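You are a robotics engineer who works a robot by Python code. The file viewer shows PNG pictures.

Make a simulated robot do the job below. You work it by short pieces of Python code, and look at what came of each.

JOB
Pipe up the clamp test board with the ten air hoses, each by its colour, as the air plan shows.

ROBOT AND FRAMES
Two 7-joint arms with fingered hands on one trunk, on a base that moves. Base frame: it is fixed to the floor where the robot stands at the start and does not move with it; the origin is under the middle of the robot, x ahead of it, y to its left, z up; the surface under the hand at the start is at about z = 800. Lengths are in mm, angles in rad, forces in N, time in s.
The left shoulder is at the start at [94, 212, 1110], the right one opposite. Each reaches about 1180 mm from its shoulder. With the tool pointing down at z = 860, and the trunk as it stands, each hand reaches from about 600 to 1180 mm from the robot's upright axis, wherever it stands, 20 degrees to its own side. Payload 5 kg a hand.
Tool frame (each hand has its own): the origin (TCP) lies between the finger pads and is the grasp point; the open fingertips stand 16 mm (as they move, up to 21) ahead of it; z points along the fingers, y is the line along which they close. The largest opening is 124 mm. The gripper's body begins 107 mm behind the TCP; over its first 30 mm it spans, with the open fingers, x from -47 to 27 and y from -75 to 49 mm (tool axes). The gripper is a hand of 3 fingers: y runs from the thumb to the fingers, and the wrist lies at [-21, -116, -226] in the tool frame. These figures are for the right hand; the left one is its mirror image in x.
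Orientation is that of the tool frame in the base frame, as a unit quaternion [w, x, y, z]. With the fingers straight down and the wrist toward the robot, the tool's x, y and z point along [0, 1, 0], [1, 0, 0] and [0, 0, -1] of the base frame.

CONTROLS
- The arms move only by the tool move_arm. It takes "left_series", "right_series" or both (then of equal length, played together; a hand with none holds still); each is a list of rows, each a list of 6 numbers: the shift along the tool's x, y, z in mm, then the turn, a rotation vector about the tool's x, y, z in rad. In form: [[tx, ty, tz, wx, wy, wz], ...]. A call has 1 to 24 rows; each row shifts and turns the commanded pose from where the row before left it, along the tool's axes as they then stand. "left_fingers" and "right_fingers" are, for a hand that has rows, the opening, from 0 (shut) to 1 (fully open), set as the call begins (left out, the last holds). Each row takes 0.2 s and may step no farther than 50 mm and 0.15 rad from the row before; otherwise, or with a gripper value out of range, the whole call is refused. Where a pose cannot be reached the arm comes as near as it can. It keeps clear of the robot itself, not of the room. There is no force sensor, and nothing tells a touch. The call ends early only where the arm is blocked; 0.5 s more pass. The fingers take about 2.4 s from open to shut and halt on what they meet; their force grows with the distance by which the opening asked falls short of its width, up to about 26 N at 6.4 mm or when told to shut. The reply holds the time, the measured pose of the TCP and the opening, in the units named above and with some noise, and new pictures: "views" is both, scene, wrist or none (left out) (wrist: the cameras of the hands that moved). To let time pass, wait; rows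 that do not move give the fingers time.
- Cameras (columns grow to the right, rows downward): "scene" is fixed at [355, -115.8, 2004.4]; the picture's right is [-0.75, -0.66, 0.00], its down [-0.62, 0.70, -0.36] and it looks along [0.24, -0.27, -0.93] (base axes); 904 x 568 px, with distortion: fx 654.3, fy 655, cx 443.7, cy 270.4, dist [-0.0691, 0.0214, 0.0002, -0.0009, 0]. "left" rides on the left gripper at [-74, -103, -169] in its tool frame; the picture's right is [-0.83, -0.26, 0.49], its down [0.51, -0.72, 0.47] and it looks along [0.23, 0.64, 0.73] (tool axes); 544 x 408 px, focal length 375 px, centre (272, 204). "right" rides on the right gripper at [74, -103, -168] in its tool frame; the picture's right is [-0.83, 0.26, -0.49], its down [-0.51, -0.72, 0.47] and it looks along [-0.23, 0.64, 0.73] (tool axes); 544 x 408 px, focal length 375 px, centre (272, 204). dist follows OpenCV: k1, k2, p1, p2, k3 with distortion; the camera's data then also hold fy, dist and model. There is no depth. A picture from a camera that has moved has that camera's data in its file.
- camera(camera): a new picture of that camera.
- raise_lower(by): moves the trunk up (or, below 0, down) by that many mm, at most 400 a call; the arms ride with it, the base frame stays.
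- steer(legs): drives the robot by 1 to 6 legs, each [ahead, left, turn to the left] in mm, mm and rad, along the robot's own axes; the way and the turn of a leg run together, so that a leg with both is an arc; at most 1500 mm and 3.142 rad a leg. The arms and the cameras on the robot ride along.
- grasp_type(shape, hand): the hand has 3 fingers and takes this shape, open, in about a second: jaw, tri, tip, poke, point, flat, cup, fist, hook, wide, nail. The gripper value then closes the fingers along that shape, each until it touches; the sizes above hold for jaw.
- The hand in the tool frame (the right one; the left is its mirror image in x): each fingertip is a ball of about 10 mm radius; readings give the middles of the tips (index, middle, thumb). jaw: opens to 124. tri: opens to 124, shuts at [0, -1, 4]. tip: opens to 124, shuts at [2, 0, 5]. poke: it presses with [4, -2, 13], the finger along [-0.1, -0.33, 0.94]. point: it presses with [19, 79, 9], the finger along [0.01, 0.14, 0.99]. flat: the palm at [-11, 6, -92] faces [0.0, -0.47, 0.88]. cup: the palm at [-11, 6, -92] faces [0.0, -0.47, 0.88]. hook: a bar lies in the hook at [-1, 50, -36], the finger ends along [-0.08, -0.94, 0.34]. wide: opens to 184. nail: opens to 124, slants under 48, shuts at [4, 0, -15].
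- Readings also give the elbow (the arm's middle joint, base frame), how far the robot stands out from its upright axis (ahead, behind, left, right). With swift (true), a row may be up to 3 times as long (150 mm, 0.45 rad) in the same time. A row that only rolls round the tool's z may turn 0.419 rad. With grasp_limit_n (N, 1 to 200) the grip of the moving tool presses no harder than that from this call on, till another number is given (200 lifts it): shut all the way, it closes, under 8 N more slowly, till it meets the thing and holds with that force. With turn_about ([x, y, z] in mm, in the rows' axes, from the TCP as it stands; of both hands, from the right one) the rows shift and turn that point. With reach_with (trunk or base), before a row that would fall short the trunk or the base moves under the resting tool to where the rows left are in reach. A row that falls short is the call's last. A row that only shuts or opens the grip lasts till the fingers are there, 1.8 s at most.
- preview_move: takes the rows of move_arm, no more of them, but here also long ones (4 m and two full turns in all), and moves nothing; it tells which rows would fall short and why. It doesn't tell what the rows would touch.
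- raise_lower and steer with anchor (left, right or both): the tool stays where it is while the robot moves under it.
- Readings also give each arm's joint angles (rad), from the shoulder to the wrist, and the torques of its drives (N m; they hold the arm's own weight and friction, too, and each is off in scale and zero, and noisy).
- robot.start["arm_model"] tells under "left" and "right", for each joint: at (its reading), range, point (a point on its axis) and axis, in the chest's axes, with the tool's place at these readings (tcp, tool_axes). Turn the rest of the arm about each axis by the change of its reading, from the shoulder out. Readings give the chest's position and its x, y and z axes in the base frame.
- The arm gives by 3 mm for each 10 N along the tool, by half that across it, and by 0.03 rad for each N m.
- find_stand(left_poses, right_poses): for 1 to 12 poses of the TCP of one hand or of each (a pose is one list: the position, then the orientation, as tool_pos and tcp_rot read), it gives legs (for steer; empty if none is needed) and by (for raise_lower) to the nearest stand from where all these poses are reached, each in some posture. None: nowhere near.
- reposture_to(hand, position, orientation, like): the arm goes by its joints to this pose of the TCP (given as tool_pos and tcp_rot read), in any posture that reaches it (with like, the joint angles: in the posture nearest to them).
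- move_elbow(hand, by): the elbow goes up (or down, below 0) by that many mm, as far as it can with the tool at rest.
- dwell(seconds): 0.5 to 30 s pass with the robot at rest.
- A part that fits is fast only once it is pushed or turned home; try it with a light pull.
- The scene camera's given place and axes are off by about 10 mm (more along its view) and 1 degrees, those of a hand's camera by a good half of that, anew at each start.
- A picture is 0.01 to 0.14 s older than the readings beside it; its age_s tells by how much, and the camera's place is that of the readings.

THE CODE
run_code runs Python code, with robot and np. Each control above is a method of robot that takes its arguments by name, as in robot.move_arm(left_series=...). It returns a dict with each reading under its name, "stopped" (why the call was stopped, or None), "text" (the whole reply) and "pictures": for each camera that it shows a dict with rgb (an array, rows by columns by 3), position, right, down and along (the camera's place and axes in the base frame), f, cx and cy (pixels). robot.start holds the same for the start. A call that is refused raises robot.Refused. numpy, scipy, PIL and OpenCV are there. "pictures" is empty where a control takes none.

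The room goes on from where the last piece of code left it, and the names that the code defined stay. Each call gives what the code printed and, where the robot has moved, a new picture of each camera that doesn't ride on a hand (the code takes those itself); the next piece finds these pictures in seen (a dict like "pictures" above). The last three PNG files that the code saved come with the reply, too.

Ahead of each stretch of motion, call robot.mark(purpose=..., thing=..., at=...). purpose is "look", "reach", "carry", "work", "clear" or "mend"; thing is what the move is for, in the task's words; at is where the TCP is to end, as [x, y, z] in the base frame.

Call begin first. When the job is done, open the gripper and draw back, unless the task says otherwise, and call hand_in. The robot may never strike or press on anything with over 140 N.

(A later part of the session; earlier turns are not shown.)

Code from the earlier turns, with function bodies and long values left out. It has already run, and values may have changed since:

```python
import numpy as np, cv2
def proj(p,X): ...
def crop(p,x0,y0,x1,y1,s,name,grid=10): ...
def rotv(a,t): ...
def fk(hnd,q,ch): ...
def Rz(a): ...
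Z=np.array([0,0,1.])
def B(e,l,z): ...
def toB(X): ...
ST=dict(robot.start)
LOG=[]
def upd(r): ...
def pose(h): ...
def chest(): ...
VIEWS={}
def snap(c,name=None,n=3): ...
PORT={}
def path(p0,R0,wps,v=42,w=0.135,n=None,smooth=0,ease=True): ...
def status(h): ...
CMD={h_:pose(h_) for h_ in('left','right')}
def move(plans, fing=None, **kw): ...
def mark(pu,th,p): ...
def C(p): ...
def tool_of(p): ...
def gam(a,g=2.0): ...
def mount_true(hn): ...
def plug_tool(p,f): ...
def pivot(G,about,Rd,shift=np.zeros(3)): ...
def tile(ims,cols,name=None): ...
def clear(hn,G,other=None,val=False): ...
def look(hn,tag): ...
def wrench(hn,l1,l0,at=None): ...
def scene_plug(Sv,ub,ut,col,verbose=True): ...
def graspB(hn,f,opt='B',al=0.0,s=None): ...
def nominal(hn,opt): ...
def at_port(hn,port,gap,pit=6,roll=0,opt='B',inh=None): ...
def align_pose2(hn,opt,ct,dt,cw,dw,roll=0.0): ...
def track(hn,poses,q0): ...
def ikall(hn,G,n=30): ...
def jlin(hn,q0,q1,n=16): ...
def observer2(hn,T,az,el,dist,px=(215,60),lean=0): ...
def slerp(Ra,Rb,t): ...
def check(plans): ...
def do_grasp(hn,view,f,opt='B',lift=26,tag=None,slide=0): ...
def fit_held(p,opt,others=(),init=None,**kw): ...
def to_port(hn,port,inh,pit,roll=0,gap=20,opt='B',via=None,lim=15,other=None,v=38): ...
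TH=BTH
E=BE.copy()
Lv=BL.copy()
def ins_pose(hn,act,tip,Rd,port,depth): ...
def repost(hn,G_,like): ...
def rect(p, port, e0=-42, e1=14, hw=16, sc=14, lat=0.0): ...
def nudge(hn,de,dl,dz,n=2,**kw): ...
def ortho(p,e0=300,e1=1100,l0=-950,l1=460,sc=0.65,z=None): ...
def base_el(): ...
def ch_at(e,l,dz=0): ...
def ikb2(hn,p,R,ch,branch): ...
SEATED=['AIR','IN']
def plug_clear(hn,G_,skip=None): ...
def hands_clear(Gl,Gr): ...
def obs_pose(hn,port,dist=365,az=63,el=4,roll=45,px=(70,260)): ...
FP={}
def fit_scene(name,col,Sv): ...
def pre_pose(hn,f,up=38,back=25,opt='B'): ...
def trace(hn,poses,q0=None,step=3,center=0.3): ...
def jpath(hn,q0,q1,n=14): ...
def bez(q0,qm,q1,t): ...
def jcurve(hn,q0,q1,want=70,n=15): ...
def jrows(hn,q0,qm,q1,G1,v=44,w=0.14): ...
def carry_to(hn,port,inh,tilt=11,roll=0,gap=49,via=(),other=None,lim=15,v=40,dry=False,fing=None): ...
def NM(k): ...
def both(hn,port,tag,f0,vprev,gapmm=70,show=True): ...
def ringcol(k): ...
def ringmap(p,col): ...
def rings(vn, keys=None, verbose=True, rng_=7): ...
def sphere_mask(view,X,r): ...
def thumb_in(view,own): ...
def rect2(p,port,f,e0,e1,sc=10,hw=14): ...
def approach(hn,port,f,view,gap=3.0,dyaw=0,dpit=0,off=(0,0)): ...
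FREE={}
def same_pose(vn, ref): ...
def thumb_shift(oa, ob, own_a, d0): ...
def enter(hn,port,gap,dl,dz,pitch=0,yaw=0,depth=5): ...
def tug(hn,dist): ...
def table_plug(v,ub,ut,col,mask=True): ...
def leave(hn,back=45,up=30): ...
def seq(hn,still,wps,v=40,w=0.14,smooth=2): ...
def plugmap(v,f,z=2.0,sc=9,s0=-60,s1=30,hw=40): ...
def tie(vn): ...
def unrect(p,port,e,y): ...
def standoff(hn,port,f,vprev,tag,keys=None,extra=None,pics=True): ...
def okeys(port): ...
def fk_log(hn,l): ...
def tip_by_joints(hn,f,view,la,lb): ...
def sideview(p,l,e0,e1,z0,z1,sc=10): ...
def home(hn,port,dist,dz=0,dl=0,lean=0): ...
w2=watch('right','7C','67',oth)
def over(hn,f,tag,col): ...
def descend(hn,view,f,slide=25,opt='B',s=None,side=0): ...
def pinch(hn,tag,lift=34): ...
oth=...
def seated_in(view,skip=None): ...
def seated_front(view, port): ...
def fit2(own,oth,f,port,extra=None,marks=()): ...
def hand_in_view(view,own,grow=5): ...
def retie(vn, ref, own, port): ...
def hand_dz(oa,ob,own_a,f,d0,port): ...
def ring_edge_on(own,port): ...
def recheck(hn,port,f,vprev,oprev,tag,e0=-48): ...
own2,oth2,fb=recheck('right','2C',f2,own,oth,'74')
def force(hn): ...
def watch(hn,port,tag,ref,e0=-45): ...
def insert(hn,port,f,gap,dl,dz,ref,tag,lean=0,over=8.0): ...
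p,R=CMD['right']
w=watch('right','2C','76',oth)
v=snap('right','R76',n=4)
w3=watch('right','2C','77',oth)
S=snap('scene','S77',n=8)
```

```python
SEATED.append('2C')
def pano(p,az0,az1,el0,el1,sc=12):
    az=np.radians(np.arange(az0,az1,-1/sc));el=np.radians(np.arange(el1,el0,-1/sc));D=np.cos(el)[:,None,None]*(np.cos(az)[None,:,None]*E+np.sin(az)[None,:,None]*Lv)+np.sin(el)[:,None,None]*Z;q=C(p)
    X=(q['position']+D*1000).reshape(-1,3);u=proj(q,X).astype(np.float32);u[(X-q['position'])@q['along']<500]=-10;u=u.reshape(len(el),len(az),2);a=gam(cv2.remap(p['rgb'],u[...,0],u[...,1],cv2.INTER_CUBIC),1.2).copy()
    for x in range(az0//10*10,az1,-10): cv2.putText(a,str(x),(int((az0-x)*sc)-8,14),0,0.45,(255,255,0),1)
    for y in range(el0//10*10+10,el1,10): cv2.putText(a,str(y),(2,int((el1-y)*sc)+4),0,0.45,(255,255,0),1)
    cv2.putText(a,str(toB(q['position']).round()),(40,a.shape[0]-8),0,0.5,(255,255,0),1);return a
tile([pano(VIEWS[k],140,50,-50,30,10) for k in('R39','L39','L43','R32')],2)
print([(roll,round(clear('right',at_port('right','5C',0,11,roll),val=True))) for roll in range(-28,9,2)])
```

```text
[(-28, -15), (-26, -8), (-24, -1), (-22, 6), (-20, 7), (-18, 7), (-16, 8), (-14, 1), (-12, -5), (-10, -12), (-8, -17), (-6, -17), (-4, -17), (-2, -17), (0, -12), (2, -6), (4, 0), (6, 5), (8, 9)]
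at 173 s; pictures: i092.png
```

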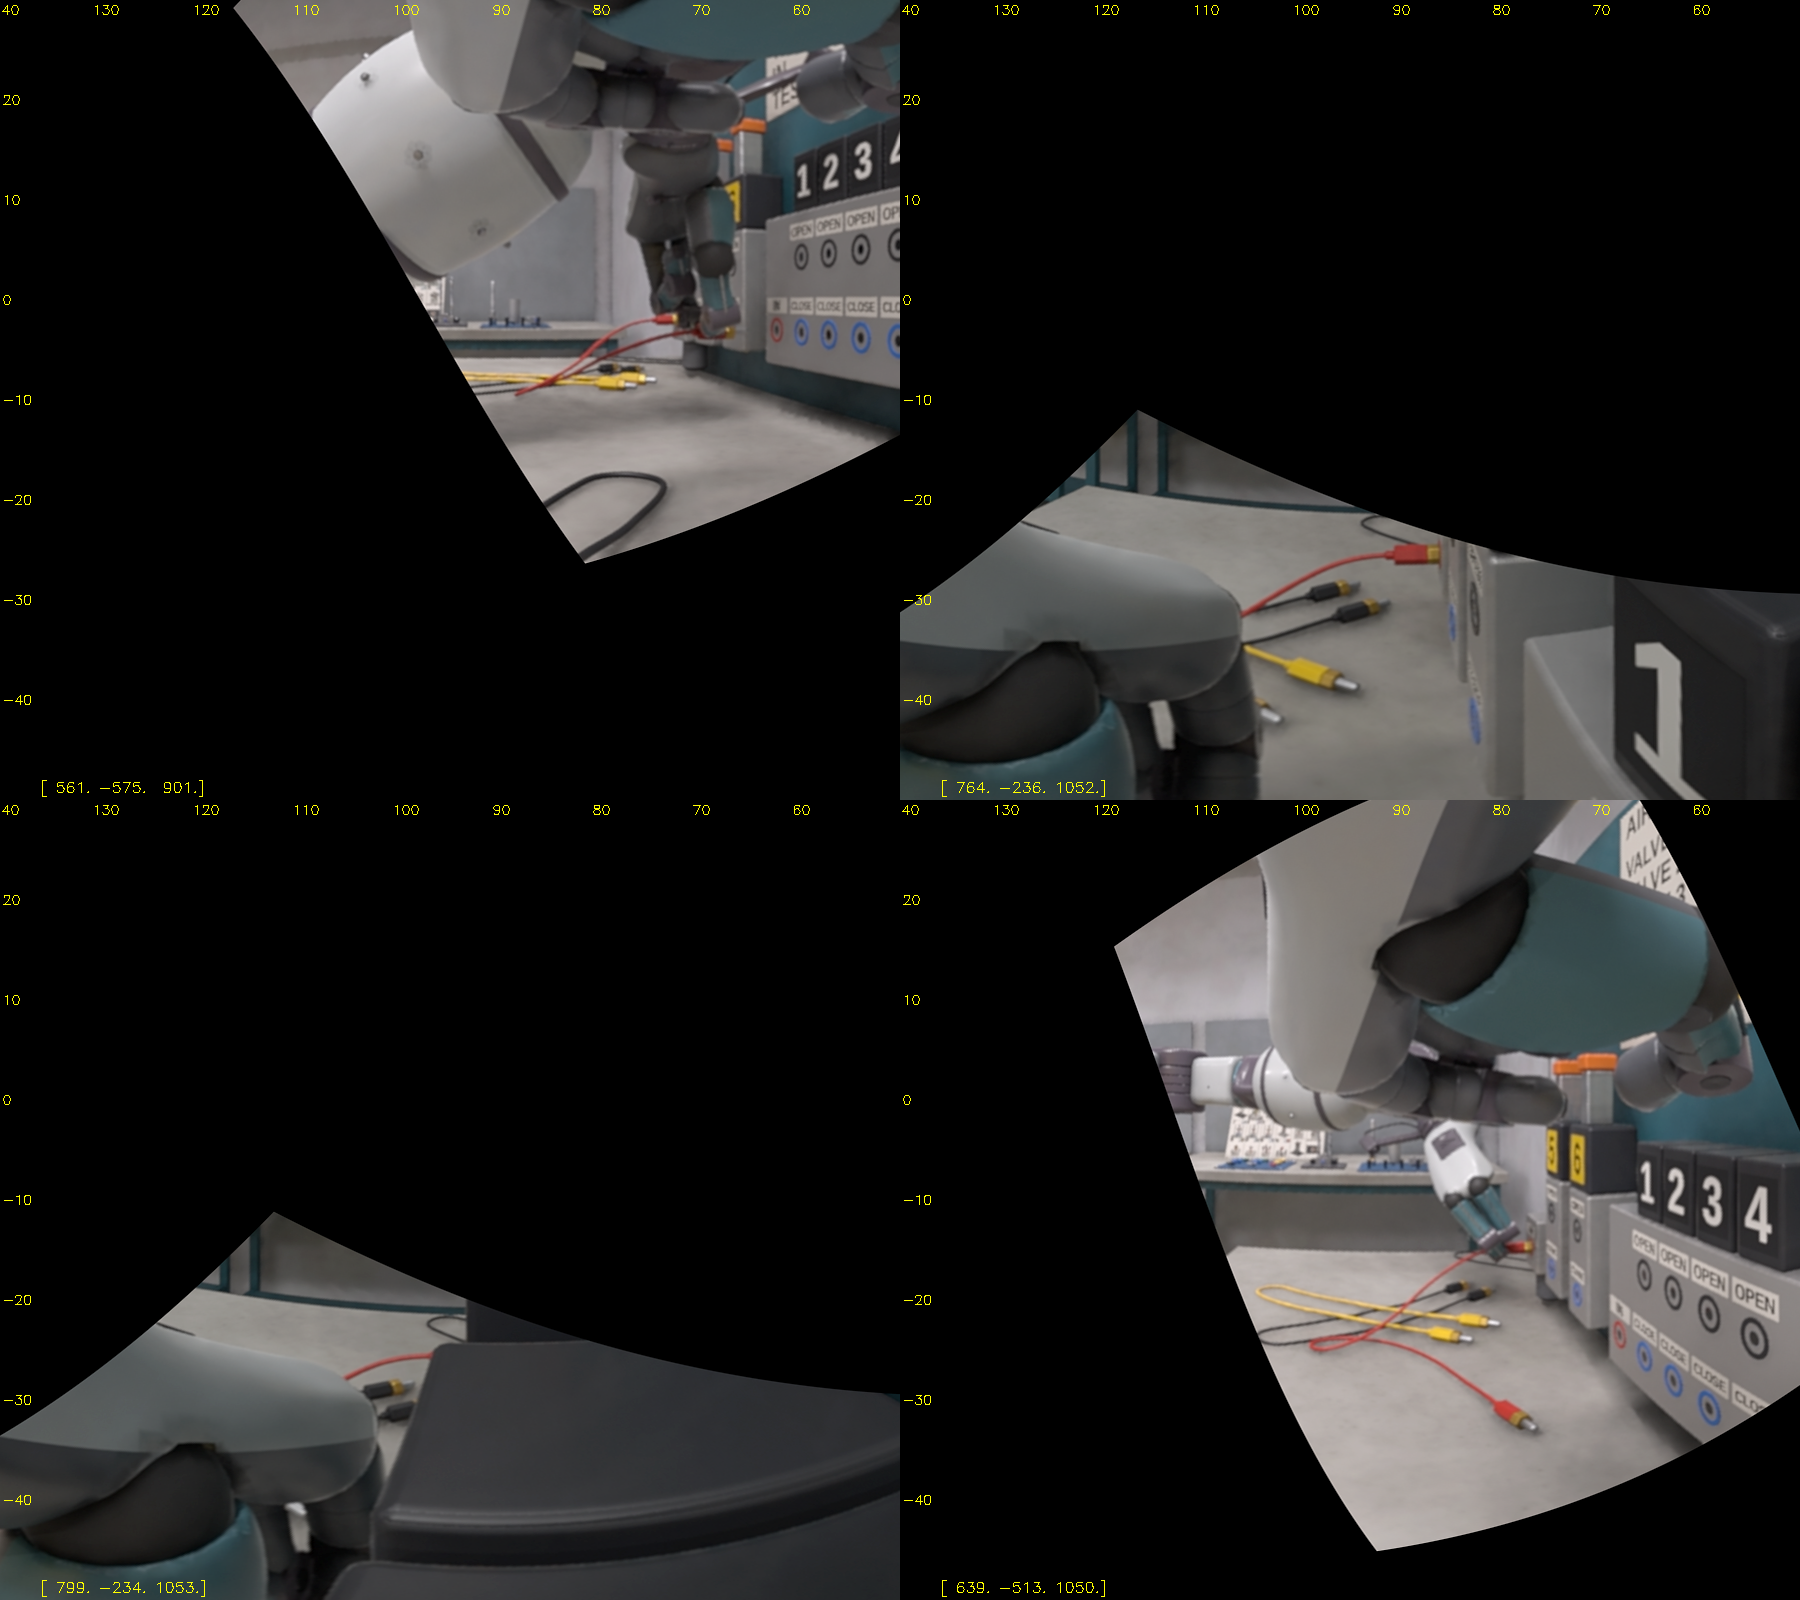

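```python
GP=pre_pose('right',FP['b1b'],up=38,back=12);still,wps=leave('right');R0=CMD['right'][1]
pr=seq('right',still,wps+[(B(590,-260,900),slerp(R0,GP[1],0.55)),(GP[0]+Z*25,GP[1]),GP])
ok=check({'right':pr+[(GP[0]-Z*38,GP[1])]});trace('right',pr+[(GP[0]-Z*38,GP[1])],step=8)
if ok:
    mark('reach','second blue hose, other plug',GP[0]-Z*38);move({'right':pr},{'right':0.18});pR,fa=over('right',FP['b1b'],'78','blue')
```

```text
right: n 21 board 7@0 table -2@20 | hands 73@8 | every row is in reach
   0 [ 2.01  0.25 -1.89  1.38 -1.82  1.56 -0.27] err 0.0 mg 0.44 elb [ 491. -523. 1239.] wr [ 704. -159. 1102.]
   8 [ 2.12  0.41 -1.96  1.86 -1.98  1.56 -0.42] err 0.0 mg 0.45 elb [ 469. -602. 1288.] wr [ 563. -197. 1133.]
   16 [ 1.86  0.76 -1.83  2.32 -2.56  1.45 -1.35] err 0.0 mg 0.19 elb [ 383. -745. 1187.] wr [ 399. -312. 1094.]
   20 [ 1.57  0.84 -1.72  2.31 -2.78  1.33 -1.66] err 0.0 mg 0.09 elb [ 327. -773. 1099.] wr [ 374. -340. 1019.]
right t 177.9 B [ 484.1 -298.7  834. ] open 22.5 tips [4.7, 22.4, -13.9] [3.1, -22.2, -16.0] q [2.058, 0.731, -2.175, 2.356, -2.679, 1.218, -1.342] elb [ 392. -738. 1246.]
   err [ 0.3 -0.7  2.8] [-3. -1.  1.]
fit c [ 478.1 -259.7  806.6] yaw/pitch/roll [100.6  -1.5  -8.9]  sd [0.1 0.1 0.2 0.3 0.4 1.2] rms 0.73
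at 178 s; pictures: scene, i093.png
```

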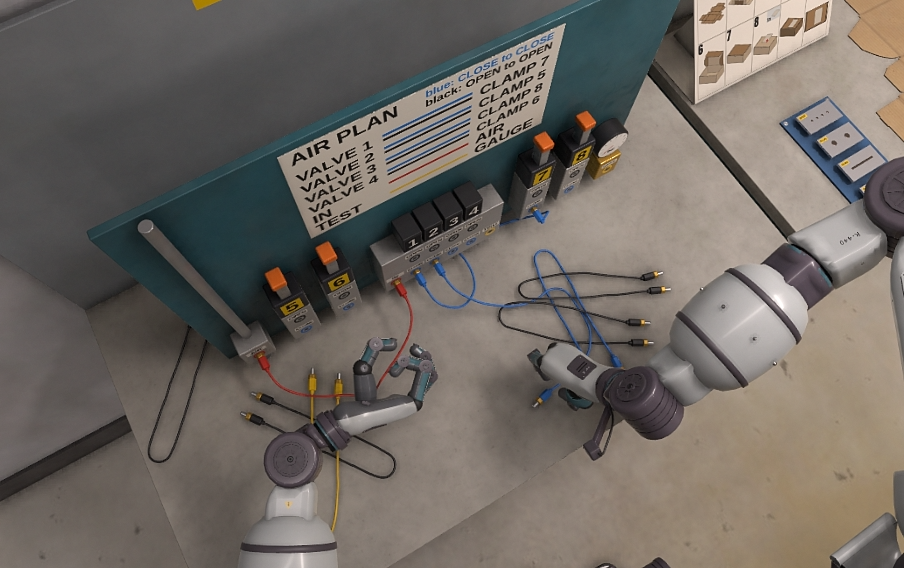

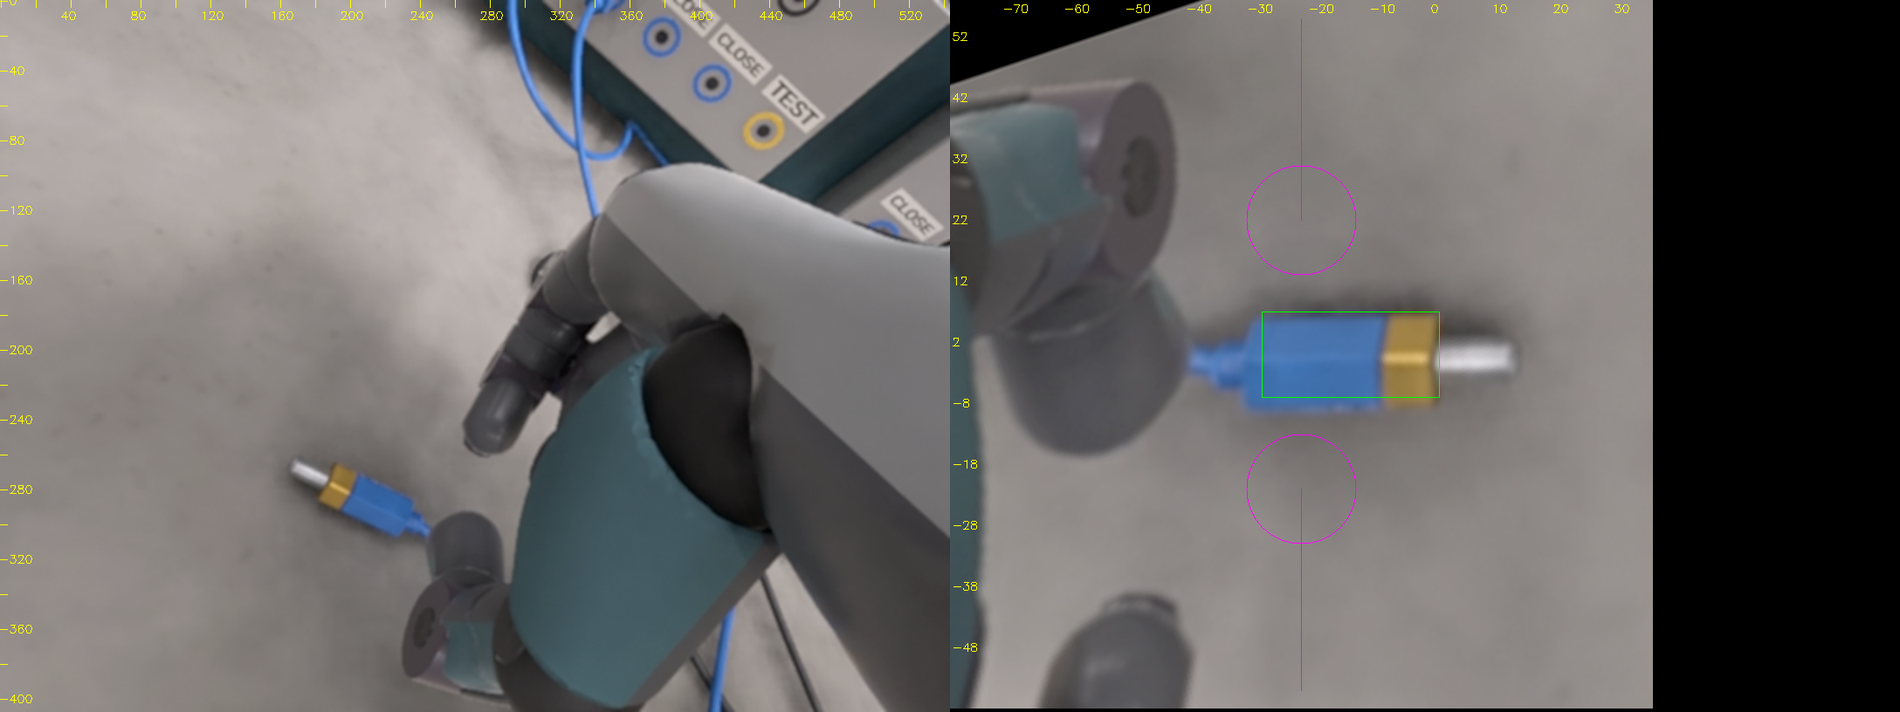

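```python
if descend('right',pR,fa,slide=0): pR,fh=pinch('right','79',lift=36)
```

```text
right t 178.9 B [ 483.8 -283.9  794.3] open 22.6 tips [4.7, 21.0, -14.2] [3.1, -22.2, -16.0] q [1.986, 0.686, -2.185, 2.299, -2.74, 1.206, -1.312] elb [ 404. -718. 1225.]
   err [1.4 0.8 0.9] [-4.  2. -0.]
  down z 794.3
right t 181.3 B [ 483.3 -285.1  794. ] open 9.2 tips [5.4, 13.3, -14.5] [2.7, -16.8, -17.1] q [1.984, 0.686, -2.185, 2.299, -2.74, 1.206, -1.314] elb [ 404. -718. 1225.]
   err [ 0.9 -0.4  0.6] [-3.  4. -0.]
  tips apart 30.1
right t 182.8 B [ 484.5 -285.1  830.6] open 5.1 tips [6.2, 11.7, -14.6] [3.6, -14.6, -16.8] q [2.046, 0.702, -2.166, 2.342, -2.672, 1.218, -1.333] elb [ 403. -727. 1249.]
   err [ 2.1 -0.4  1.2] [-3.  4.  3.]
fit c [ 479.6 -260.6  834.9] yaw/pitch/roll [ 97.8 -12.1  47.7]  sd [0.3 0.2 0.5 0.6 0.8 1.7] rms 0.85
  tool: c [25.4 -0.  -3.8] d [0.98 0.05 0.21] | index [-12.7   6.6 -20.4] thumb [ 13.4   8.1 -24.8]
at 183 s; pictures: scene, i094.png
```

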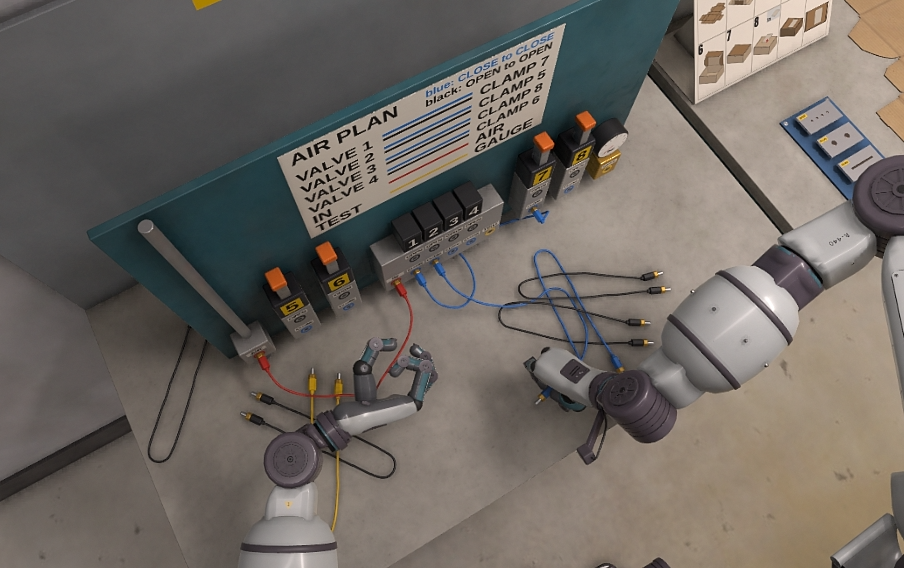

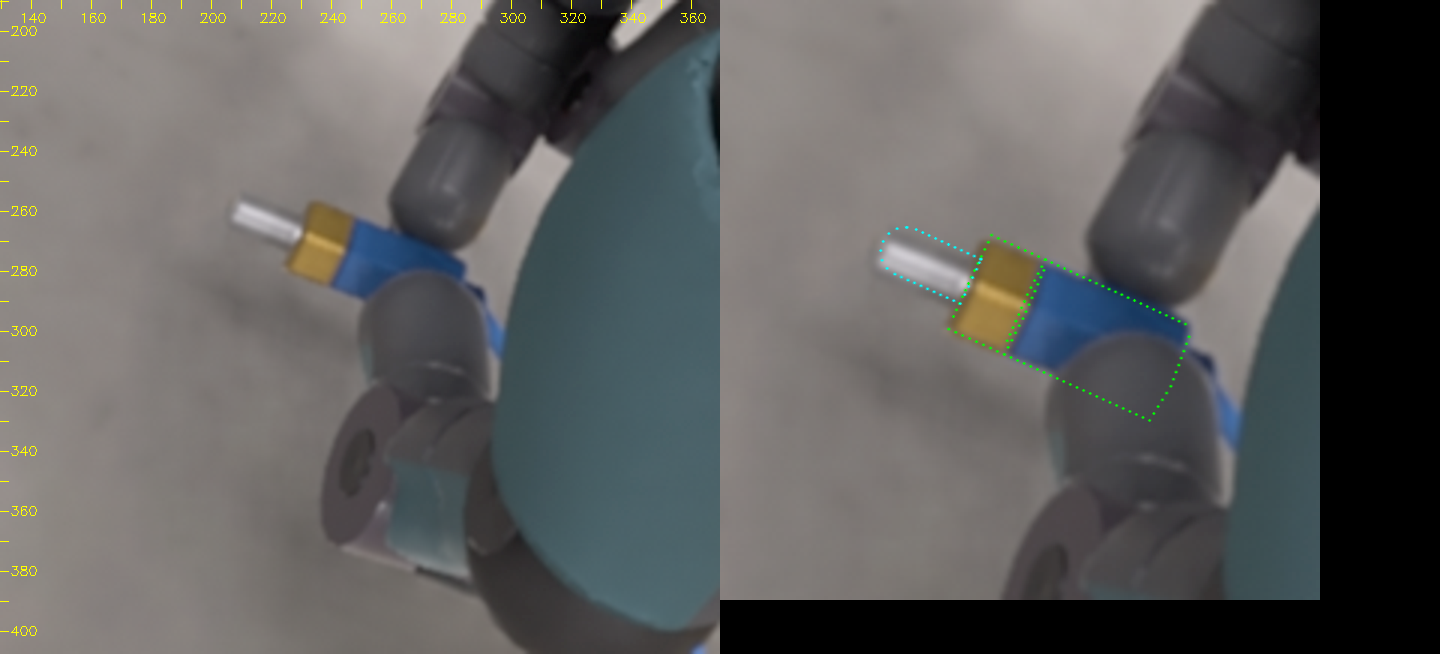

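```python
def drive2(e,l,th=None,**kw):
    x,y,t=ST['robot x, y, heading'];th=t if th is None else th;d=Rz(-t)@(B(e,l,0)-np.array([x,y,0]));a=th-t
    V=np.eye(2) if abs(a)<1e-4 else np.array([[np.sin(a),-(1-np.cos(a))],[1-np.cos(a),np.sin(a)]])/a
    v=np.linalg.solve(V,d[:2]);r=upd(robot.steer(legs=[[float(v[0]),float(v[1]),float(a)]],**kw));x2,y2,t2=ST['robot x, y, heading']
    for h_ in CMD:
        if kw.get('anchor') in(h_,'both'): CMD[h_]=pose(h_);continue
        p,R=CMD[h_];CMD[h_]=(np.array([x2,y2,0])+Rz(t2-t)@(p-np.array([x,y,0])),Rz(t2-t)@R);status(h_);print('   err',toB(pose(h_)[0]-CMD[h_][0]).round(1))
    print('base',base_el().round(1),round(t2-TH,4),r.get('stopped'));return r
vprev=pR;p,R=CMD['right'];mark('carry','blue hose plug to clamp 5 CLOSE',PORT['5C']-E*22-Z*10)
move({'right':[(p+Z*14+Lv*4,R),(p+Z*30+Lv*16+E*6,R)]},{'right':0},grasp_limit_n=15)
drive2(-50,0)
v=snap('right','R80',n=4);S=snap('scene','S80',n=6);fh2=fit_held(v,'B')
tile([gam(crop(v,130,190,370,408,3,None,10),1.3),gam(ortho(S,380,830,-700,100,1.5),1.2)],2)
```

```text
right t 183.8 B [ 489.7 -268.5  860. ] open 4.1 tips [6.2, 11.7, -14.6] [2.4, -14.6, -16.9] q [2.086, 0.674, -2.121, 2.349, -2.587, 1.243, -1.347] elb [ 412. -712. 1268.]
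   err [1.3 0.2 0.6] [-3.  4. -0.]
left t 186.6 B [657.  139.7 976.5] open 20.3 tips [-5.8, 20.1, -13.0] [-2.5, -20.7, -15.6] q [0.871, 0.888, -0.592, 1.773, -0.689, 0.894, -0.171] elb [174. 571. 980.]
   err [-1.3 -2.9  1.4]
right t 186.6 B [490.8 -37.6 860.2] open 4.1 tips [7.0, 10.9, -14.1] [2.4, -14.6, -16.9] q [2.084, 0.677, -2.121, 2.351, -2.597, 1.239, -1.344] elb [ 410. -484. 1263.]
   err [ 2.  -4.8  0.8]
base [-51.   6.] 0.0045 None
fit c [485.1  -9.  866.2] yaw/pitch/roll [102.3  -8.3  56.3]  sd [0.3 0.2 0.5 0.7 1.1 1.1] rms 0.91
  tool: c [28.5 -1.2 -5.5] d [ 0.99 -0.03  0.15] | index [-11.5   5.2 -22.9] thumb [ 14.1   7.4 -27.1]
at 187 s; pictures: scene, i095.png
```

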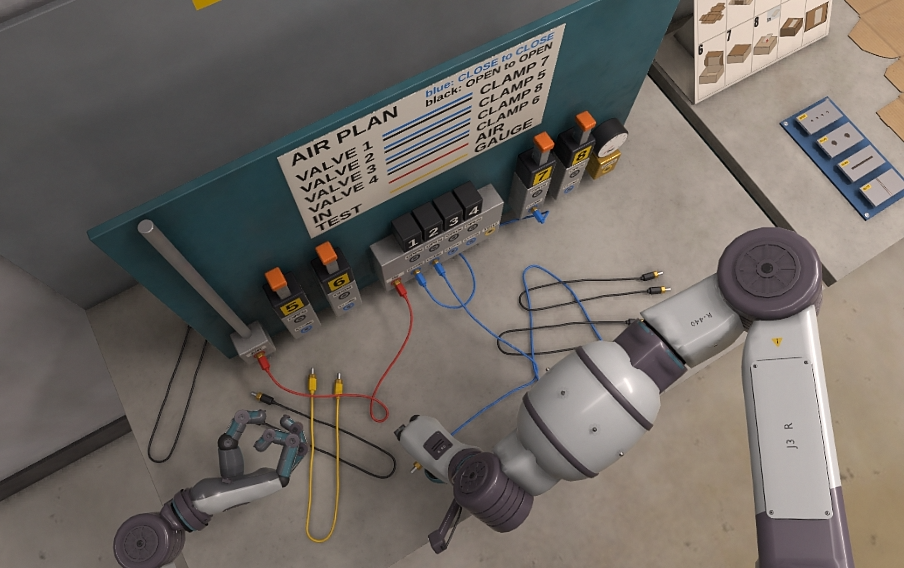

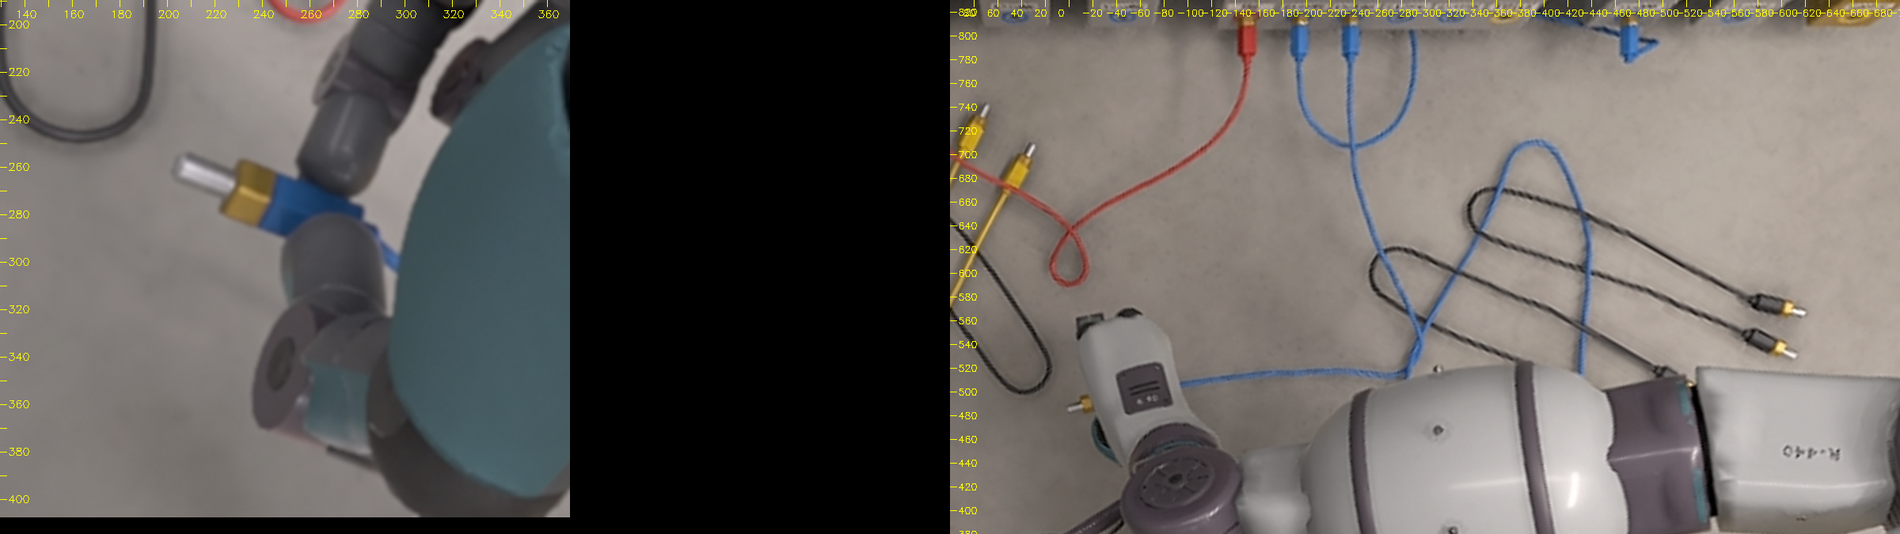

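```python
for h_ in CMD: CMD[h_]=(pose(h_)[0]-Z*0.8,CMD[h_][1])
vprev=v;fh=fh2;inh=(plug_tool(v,fh)[0],np.array([0.992,-0.07,0.11]));p,R=CMD['right']
GO=obs_pose('left','5C');pl=path(*CMD['left'],[GO],n=8)
if carry_to('right','5C',inh,11.5,-18,via=lambda GI:[(B(560,-10,900),slerp(R,GI[1],0.4)),(GI[0]-E*70+Z*25,slerp(R,GI[1],0.85))],other={'left':pl}):
    own,oth,f2=standoff('right','5C',fh,vprev,'81')
```

```text
plug pitch 5.2 | seated board 11.5(#19,box0) table 65(#0) (np.float64(47.9), 'AIR', 11)
right: n 15 board 31@14 table 64@14 | left: n 8 board 130@0 table 81@7 | hands 55@10 | every row is in reach | every row is in reach
   0 [ 2.08  0.67 -2.09  2.33 -2.56  1.28 -1.29] err 0.0 mg 0.18 elb [ 415. -479. 1264.] wr [ 389.  -72. 1091.]
   14 [ 1.84  0.29 -1.64  1.52 -1.97  1.72 -0.2 ] err 0.0 mg 0.29 elb [ 479. -312. 1171.] wr [ 653.   91. 1107.]
right t 190.9 B [712.5  45.8 864.1] open 3.2 tips [7.6, 10.1, -13.5] [2.4, -14.6, -16.9] q [1.829, 0.297, -1.639, 1.52, -1.984, 1.717, -0.202] elb [ 478. -313. 1172.]
   err [-0.7 -0.9  0.4] [ 1. -5.  4.]
left t 190.9 B [659.8 169.5 975.4] open 20.3 tips [-5.8, 20.1, -13.0] [-2.5, -20.7, -15.6] q [0.85, 0.913, -0.559, 1.744, -0.654, 0.944, -0.197] elb [165. 582. 988.]
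   err [ 1.5 -1.9  0.3] [5. 3. 6.]
R81 5C [-3.1 -1.8] 0.34; 5O(x) [-4.6 -1.1] 0.45; 6C [-2.7 -2.1] 0.28
R81 ['5C', '6C'] dv [-1.3  0.1 -0.4  1.3  1.5 -1.1] res 0.05
L81 5C [ 1.1 -0.9] 0.57; 5O [ 1.2 -1.1] 0.43
L81 ['5C', '5O'] dv [-0.1  0.2  0.6 -1.8 -0.1 -0. ] res 0.1
fit c [739.   44.3 874.1] yaw/pitch/roll [-4.1  3.4 14.7]  sd [0.1 0.1 0.1 0.4 0.4 0.8] rms 0.87
  tip rel. port [-37.4   0.1  -0.5] r0 14.0
  tool: c [27.6 -1.6 -5. ] d [0.99 0.01 0.12] | index [-13.3   2.  -20.7] thumb [  9.2  12.4 -26.6]
at 191 s; pictures: scene, i096.png, i097.png
```

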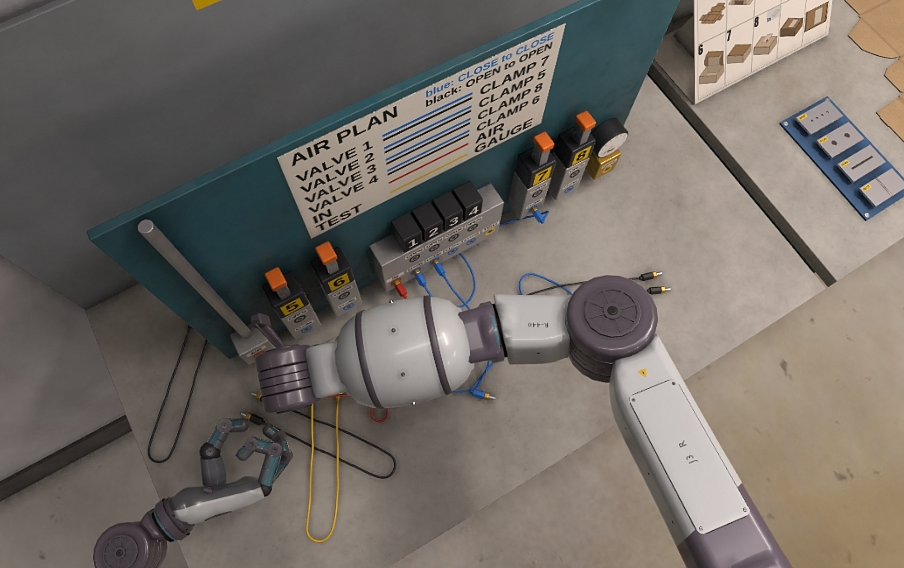

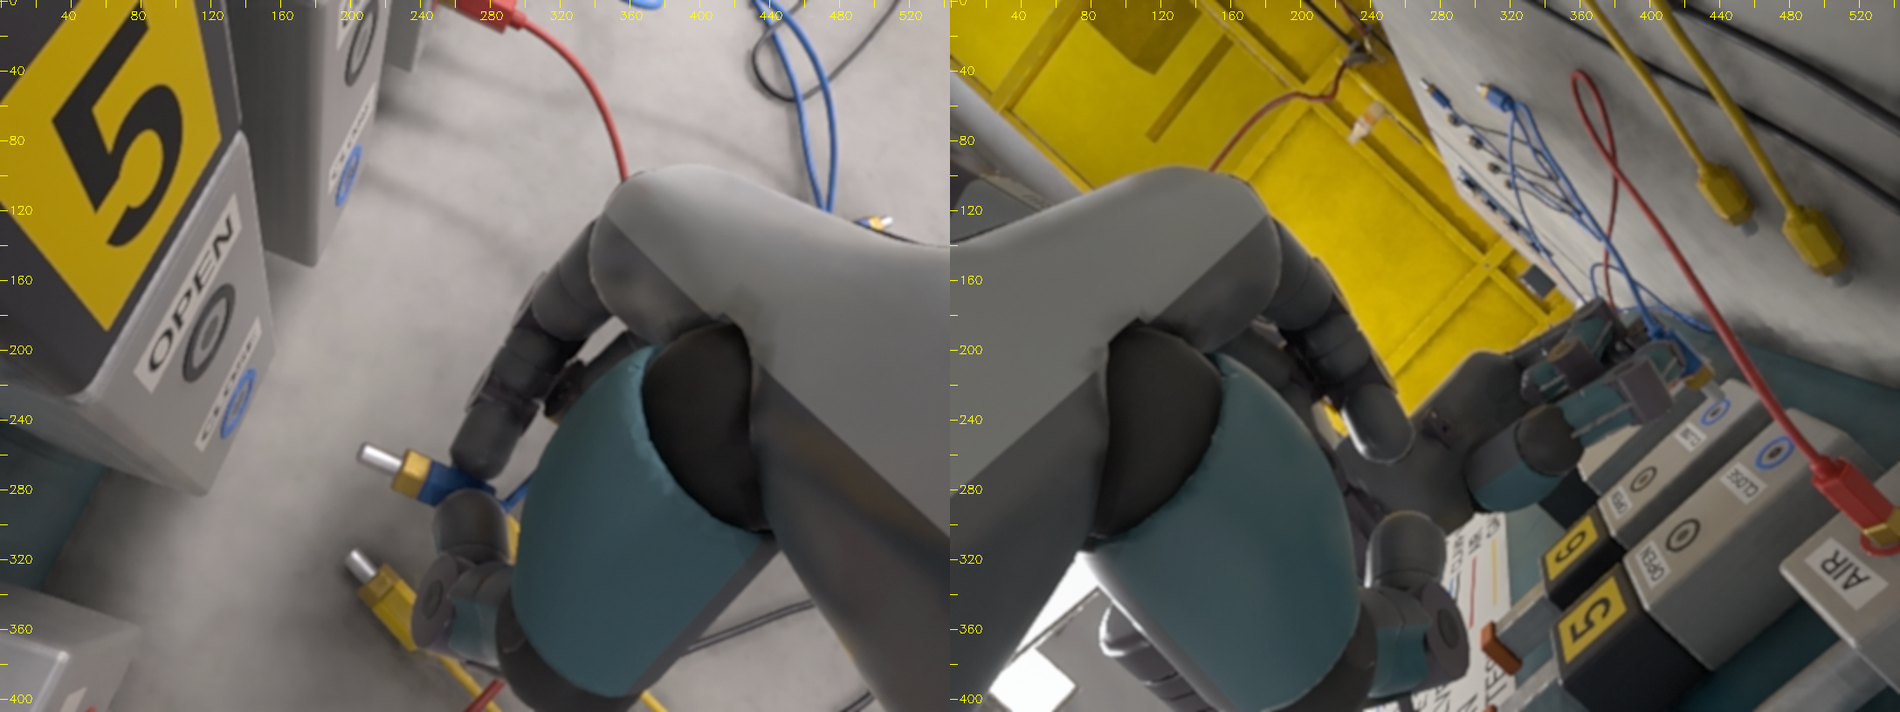

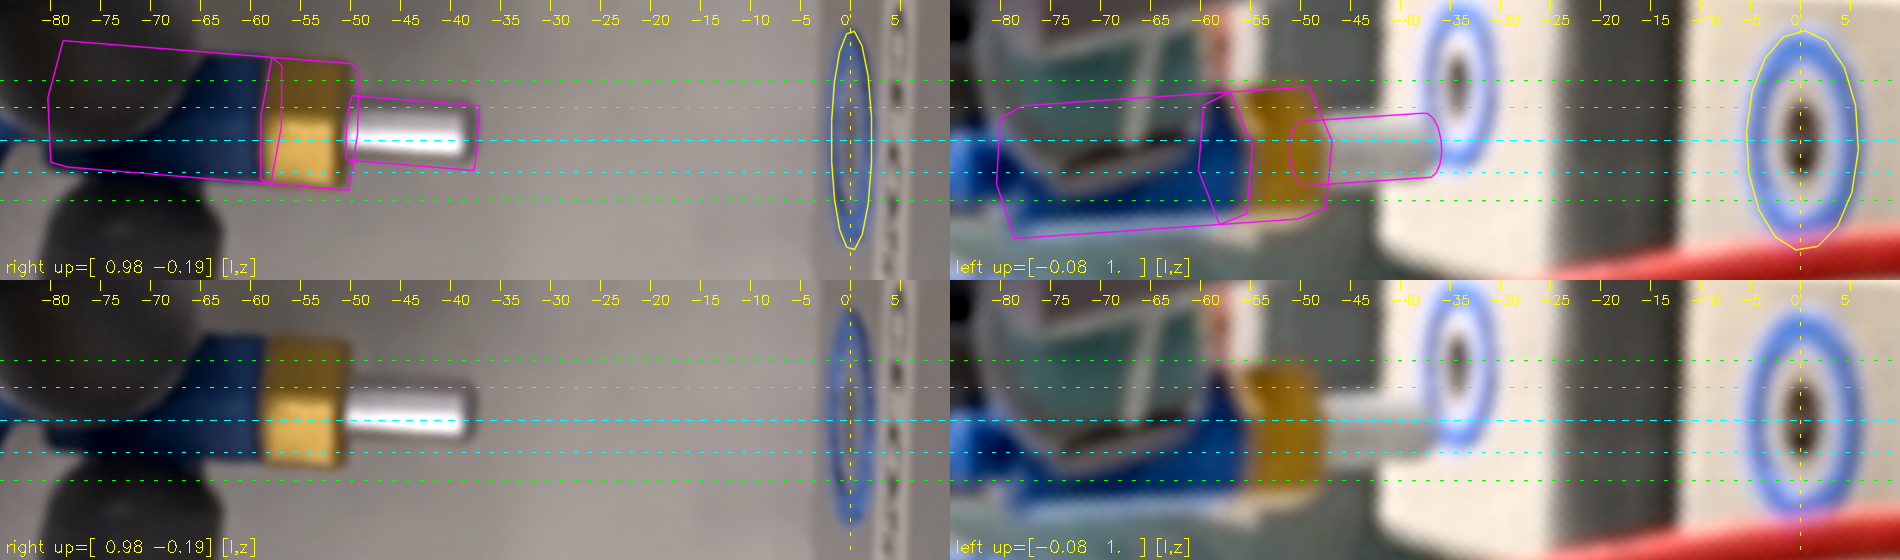

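```python
act=tool_of(own);tip=f2[0]+f2[1]*12.7;g=pivot(act,tip,rotv(Z,np.radians(3)),PORT['5C']+E*17-tip);print(clear('right',g),toB(g[0]+g[1]@mount_true('right')[0]).round())
approach('right','5C',f2,own,gap=4.0,dyaw=3,off=(-0.3,0.2))
own2,oth2,fb=recheck('right','5C',f2,own,oth,'82')
```

```text
board 7.5(#2,box8) table 65(#0) [ 805.   81. 1071.]
right t 192.3 B [747.1  44.3 864.9] open 4.1 tips [7.6, 10.1, -13.5] [3.6, -14.8, -15.5] q [1.841, 0.274, -1.641, 1.422, -1.99, 1.677, -0.325] elb [ 481. -303. 1174.]
   err [0.6 0.2 0.5] [1. 0. 4.]
  by readings [-3.7  1.2  1.7]
  watcher shift [-0.02  0.08] 1947 hand de,dz [ 0.12 -0.17] corr 0.83
  ring edge-on e,y,contrast -0.6 0.7 0.42 used
  TIP [-3.1  0.4  1.5]
at 194 s; pictures: scene, i098.png
```

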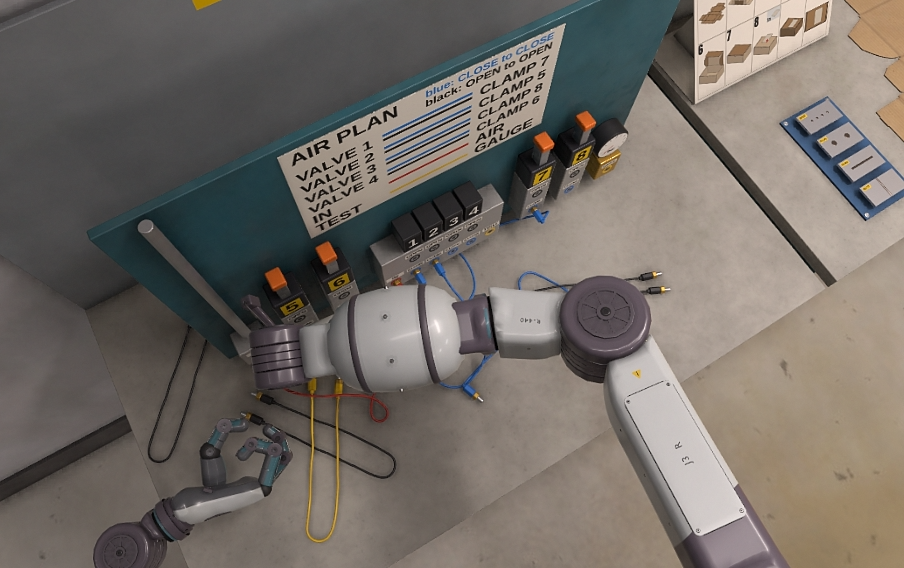

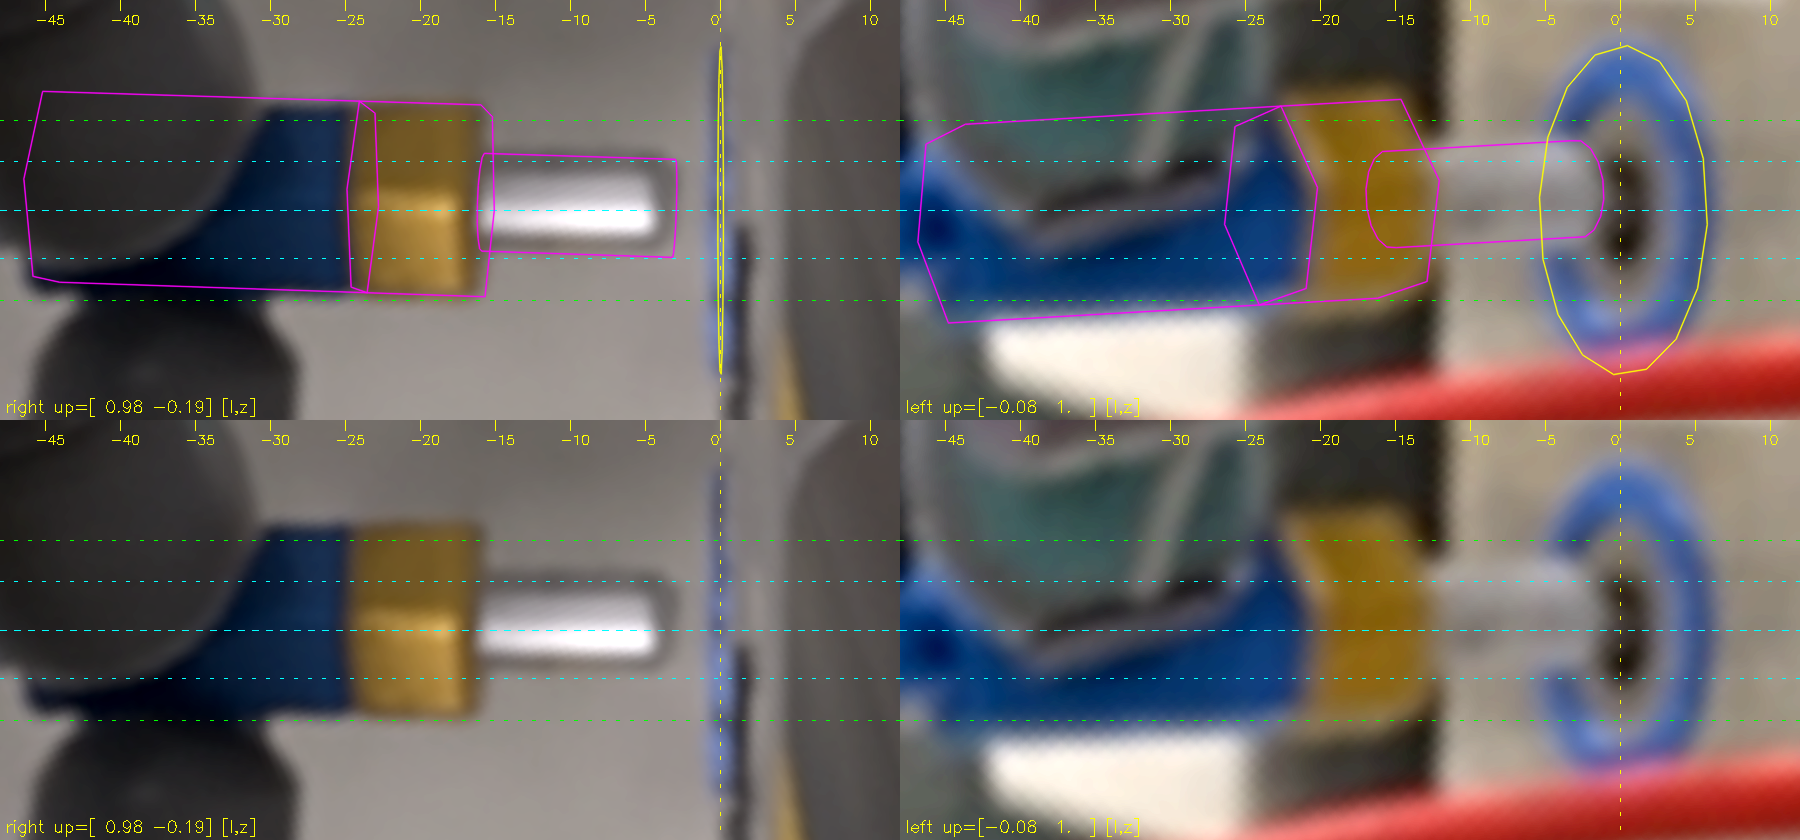

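```python
def home(hn,port,dist,dz=0,dl=0,lean=0,lim=None):
    p,R=CMD[hn];n=max(1,int(np.ceil(dist/3.6)));piv=p+R@np.array([4.0*(1 if hn=='right' else -1),-2,-11]);rows=[]
    for t in np.arange(1,n+1)/n:
        a=min(1,t*1.6);rows.append(pivot((p,R),piv,rotv(-Lv,np.radians(lean*a)),E*dist*t+(Z*dz+Lv*dl)*a))
    if lim: move({hn:rows},{hn:0},grasp_limit_n=lim)
    else: move({hn:rows})
    wrench(hn,LOG[-1],FREE[hn]);print('  camera e',toB(pose(hn)[0]+pose(hn)[1]@mount_true(hn)[0])[0].round(1))
def insert(hn,port,f,gap,dl,dz,ref,tag,lean=0,over=7.5):
    pit=np.degrees(np.arcsin(f[1][2]));yaw=np.degrees(np.arctan2(f[1]@Lv,f[1]@E));t0=np.array(ST[hn+'_fingertips'])
    enter(hn,port,gap,dl,dz,pit,yaw,5);F=force(hn);dt=np.abs(np.array(ST[hn+'_fingertips'])-t0)[[0,2]].max();ims=[watch(hn,port,tag+'a',ref)]
    if F[0]<5.5 and dt<1.5:
        home(hn,port,8.7+over,dz=30*np.sin(np.radians(pit))*.6,dl=30*np.sin(np.radians(yaw))*.6,lean=lean,lim=25);ims.append(watch(hn,port,tag+'b',ref));F=force(hn)
        if F[0]>13: tug(hn,over+2.5);ims.append(watch(hn,port,tag+'c',ref))
    else: print('NOT FREE',F.round(1),dt)
    tile(ims,2)
insert('right','5C',fb,3.1,-0.7,-1.2,oth,'83')
```

```text
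right t 195.1 B [753.4  44.9 864.5] open 2.7 tips [5.9, 10.3, -14.1] [3.9, -14.3, -16.4] q [1.841, 0.269, -1.641, 1.403, -1.991, 1.67, -0.335] elb [ 479. -299. 1173.]
   err [-1.3  1.6  1. ] [ 1. -2.  3.]
hand pushes with [ 2.9  0.1 -1.1] res [-0.6 -0.5  0.1  0.7 -0.6  0.3  0.1] | full [ 4.3 -0.6 -0.7] [ 0.29  0.46 -0.02]
NOT FREE [ 2.9  0.1 -1.1] 1.6999999999999993
at 196 s; pictures: scene, i099.png
```

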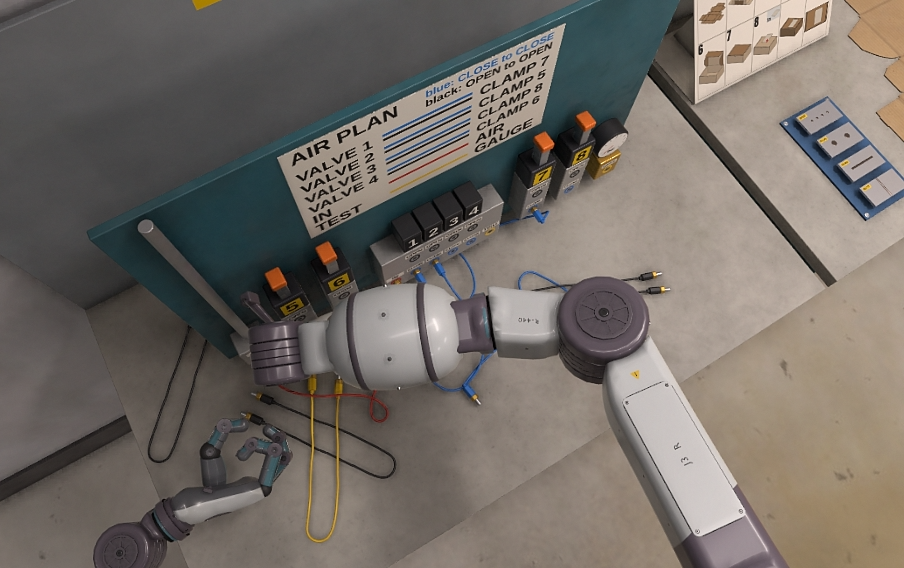

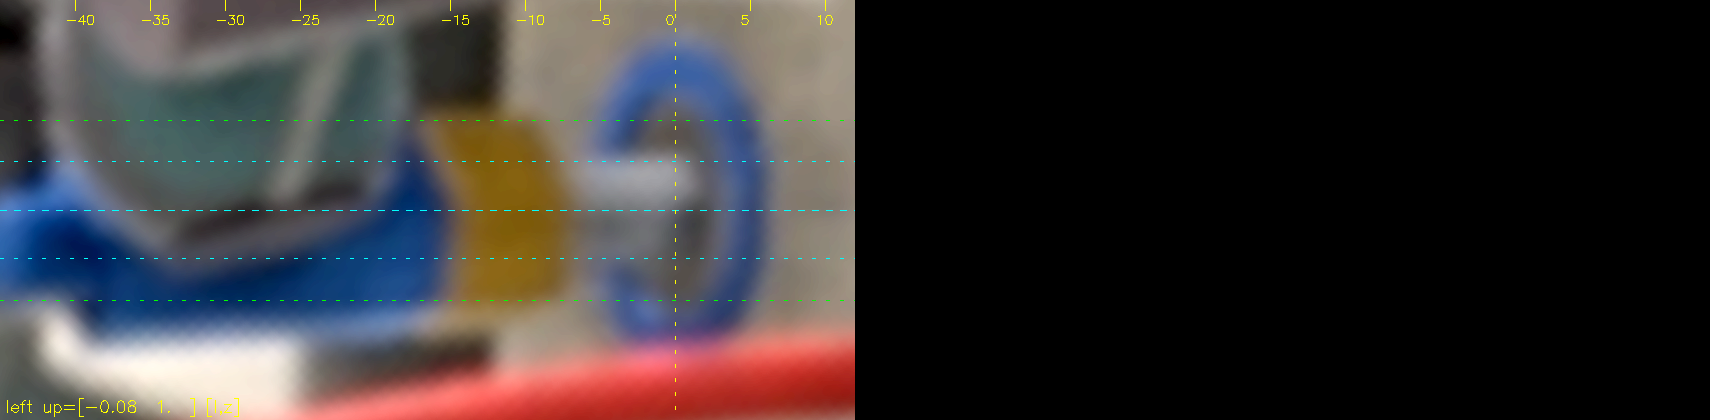

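```python
def finish(hn,port,dist,dz,dl,ref,tag,lean=0,lim=25):
    home(hn,port,dist,dz=dz,dl=dl,lean=lean,lim=lim);ims=[watch(hn,port,tag+'b',ref)];F=force(hn)
    if F[0]>13: tug(hn,F[0]*0.42+3.5);ims.append(watch(hn,port,tag+'c',ref))
    tile(ims,2)
finish('right','5C',9.8+7.5,1.0,-0.5,oth,'83')
```

```text
right t 198.8 B [768.9  42.4 866.6] open 3.4 tips [5.9, 10.3, -14.1] [0.7, -13.9, -15.8] q [1.845, 0.255, -1.641, 1.354, -1.99, 1.66, -0.368] elb [ 486. -293. 1175.]
   err [-3.  -0.4  2.1] [ 1. -2.  3.]
hand pushes with [14.8  1.9 -0.4] res [-0.8 -1.2  0.6 -0.5  0.7  0.3  2.1] | full [11.5 -2.5  0.7] [ 1.01 -0.87  0.65]
  camera e 806.9
right t 199.6 B [764.9  43.4 865.9] open 3.4 tips [5.9, 10.3, -14.1] [2.7, -14.4, -16.0] q [1.845, 0.26, -1.639, 1.372, -1.991, 1.663, -0.356] elb [ 485. -297. 1177.]
   err [2.7 0.6 1.4] [ 2. -4.  3.]
hand pushes with [-6.6 -1.3 -2. ] res [-0.6  0.7  0.7  0.6 -0.3 -0.1 -0.3] | full [-3.4  1.5 -2.6] [-0.69  0.77 -0.36]
at 200 s; pictures: scene, i100.png
```

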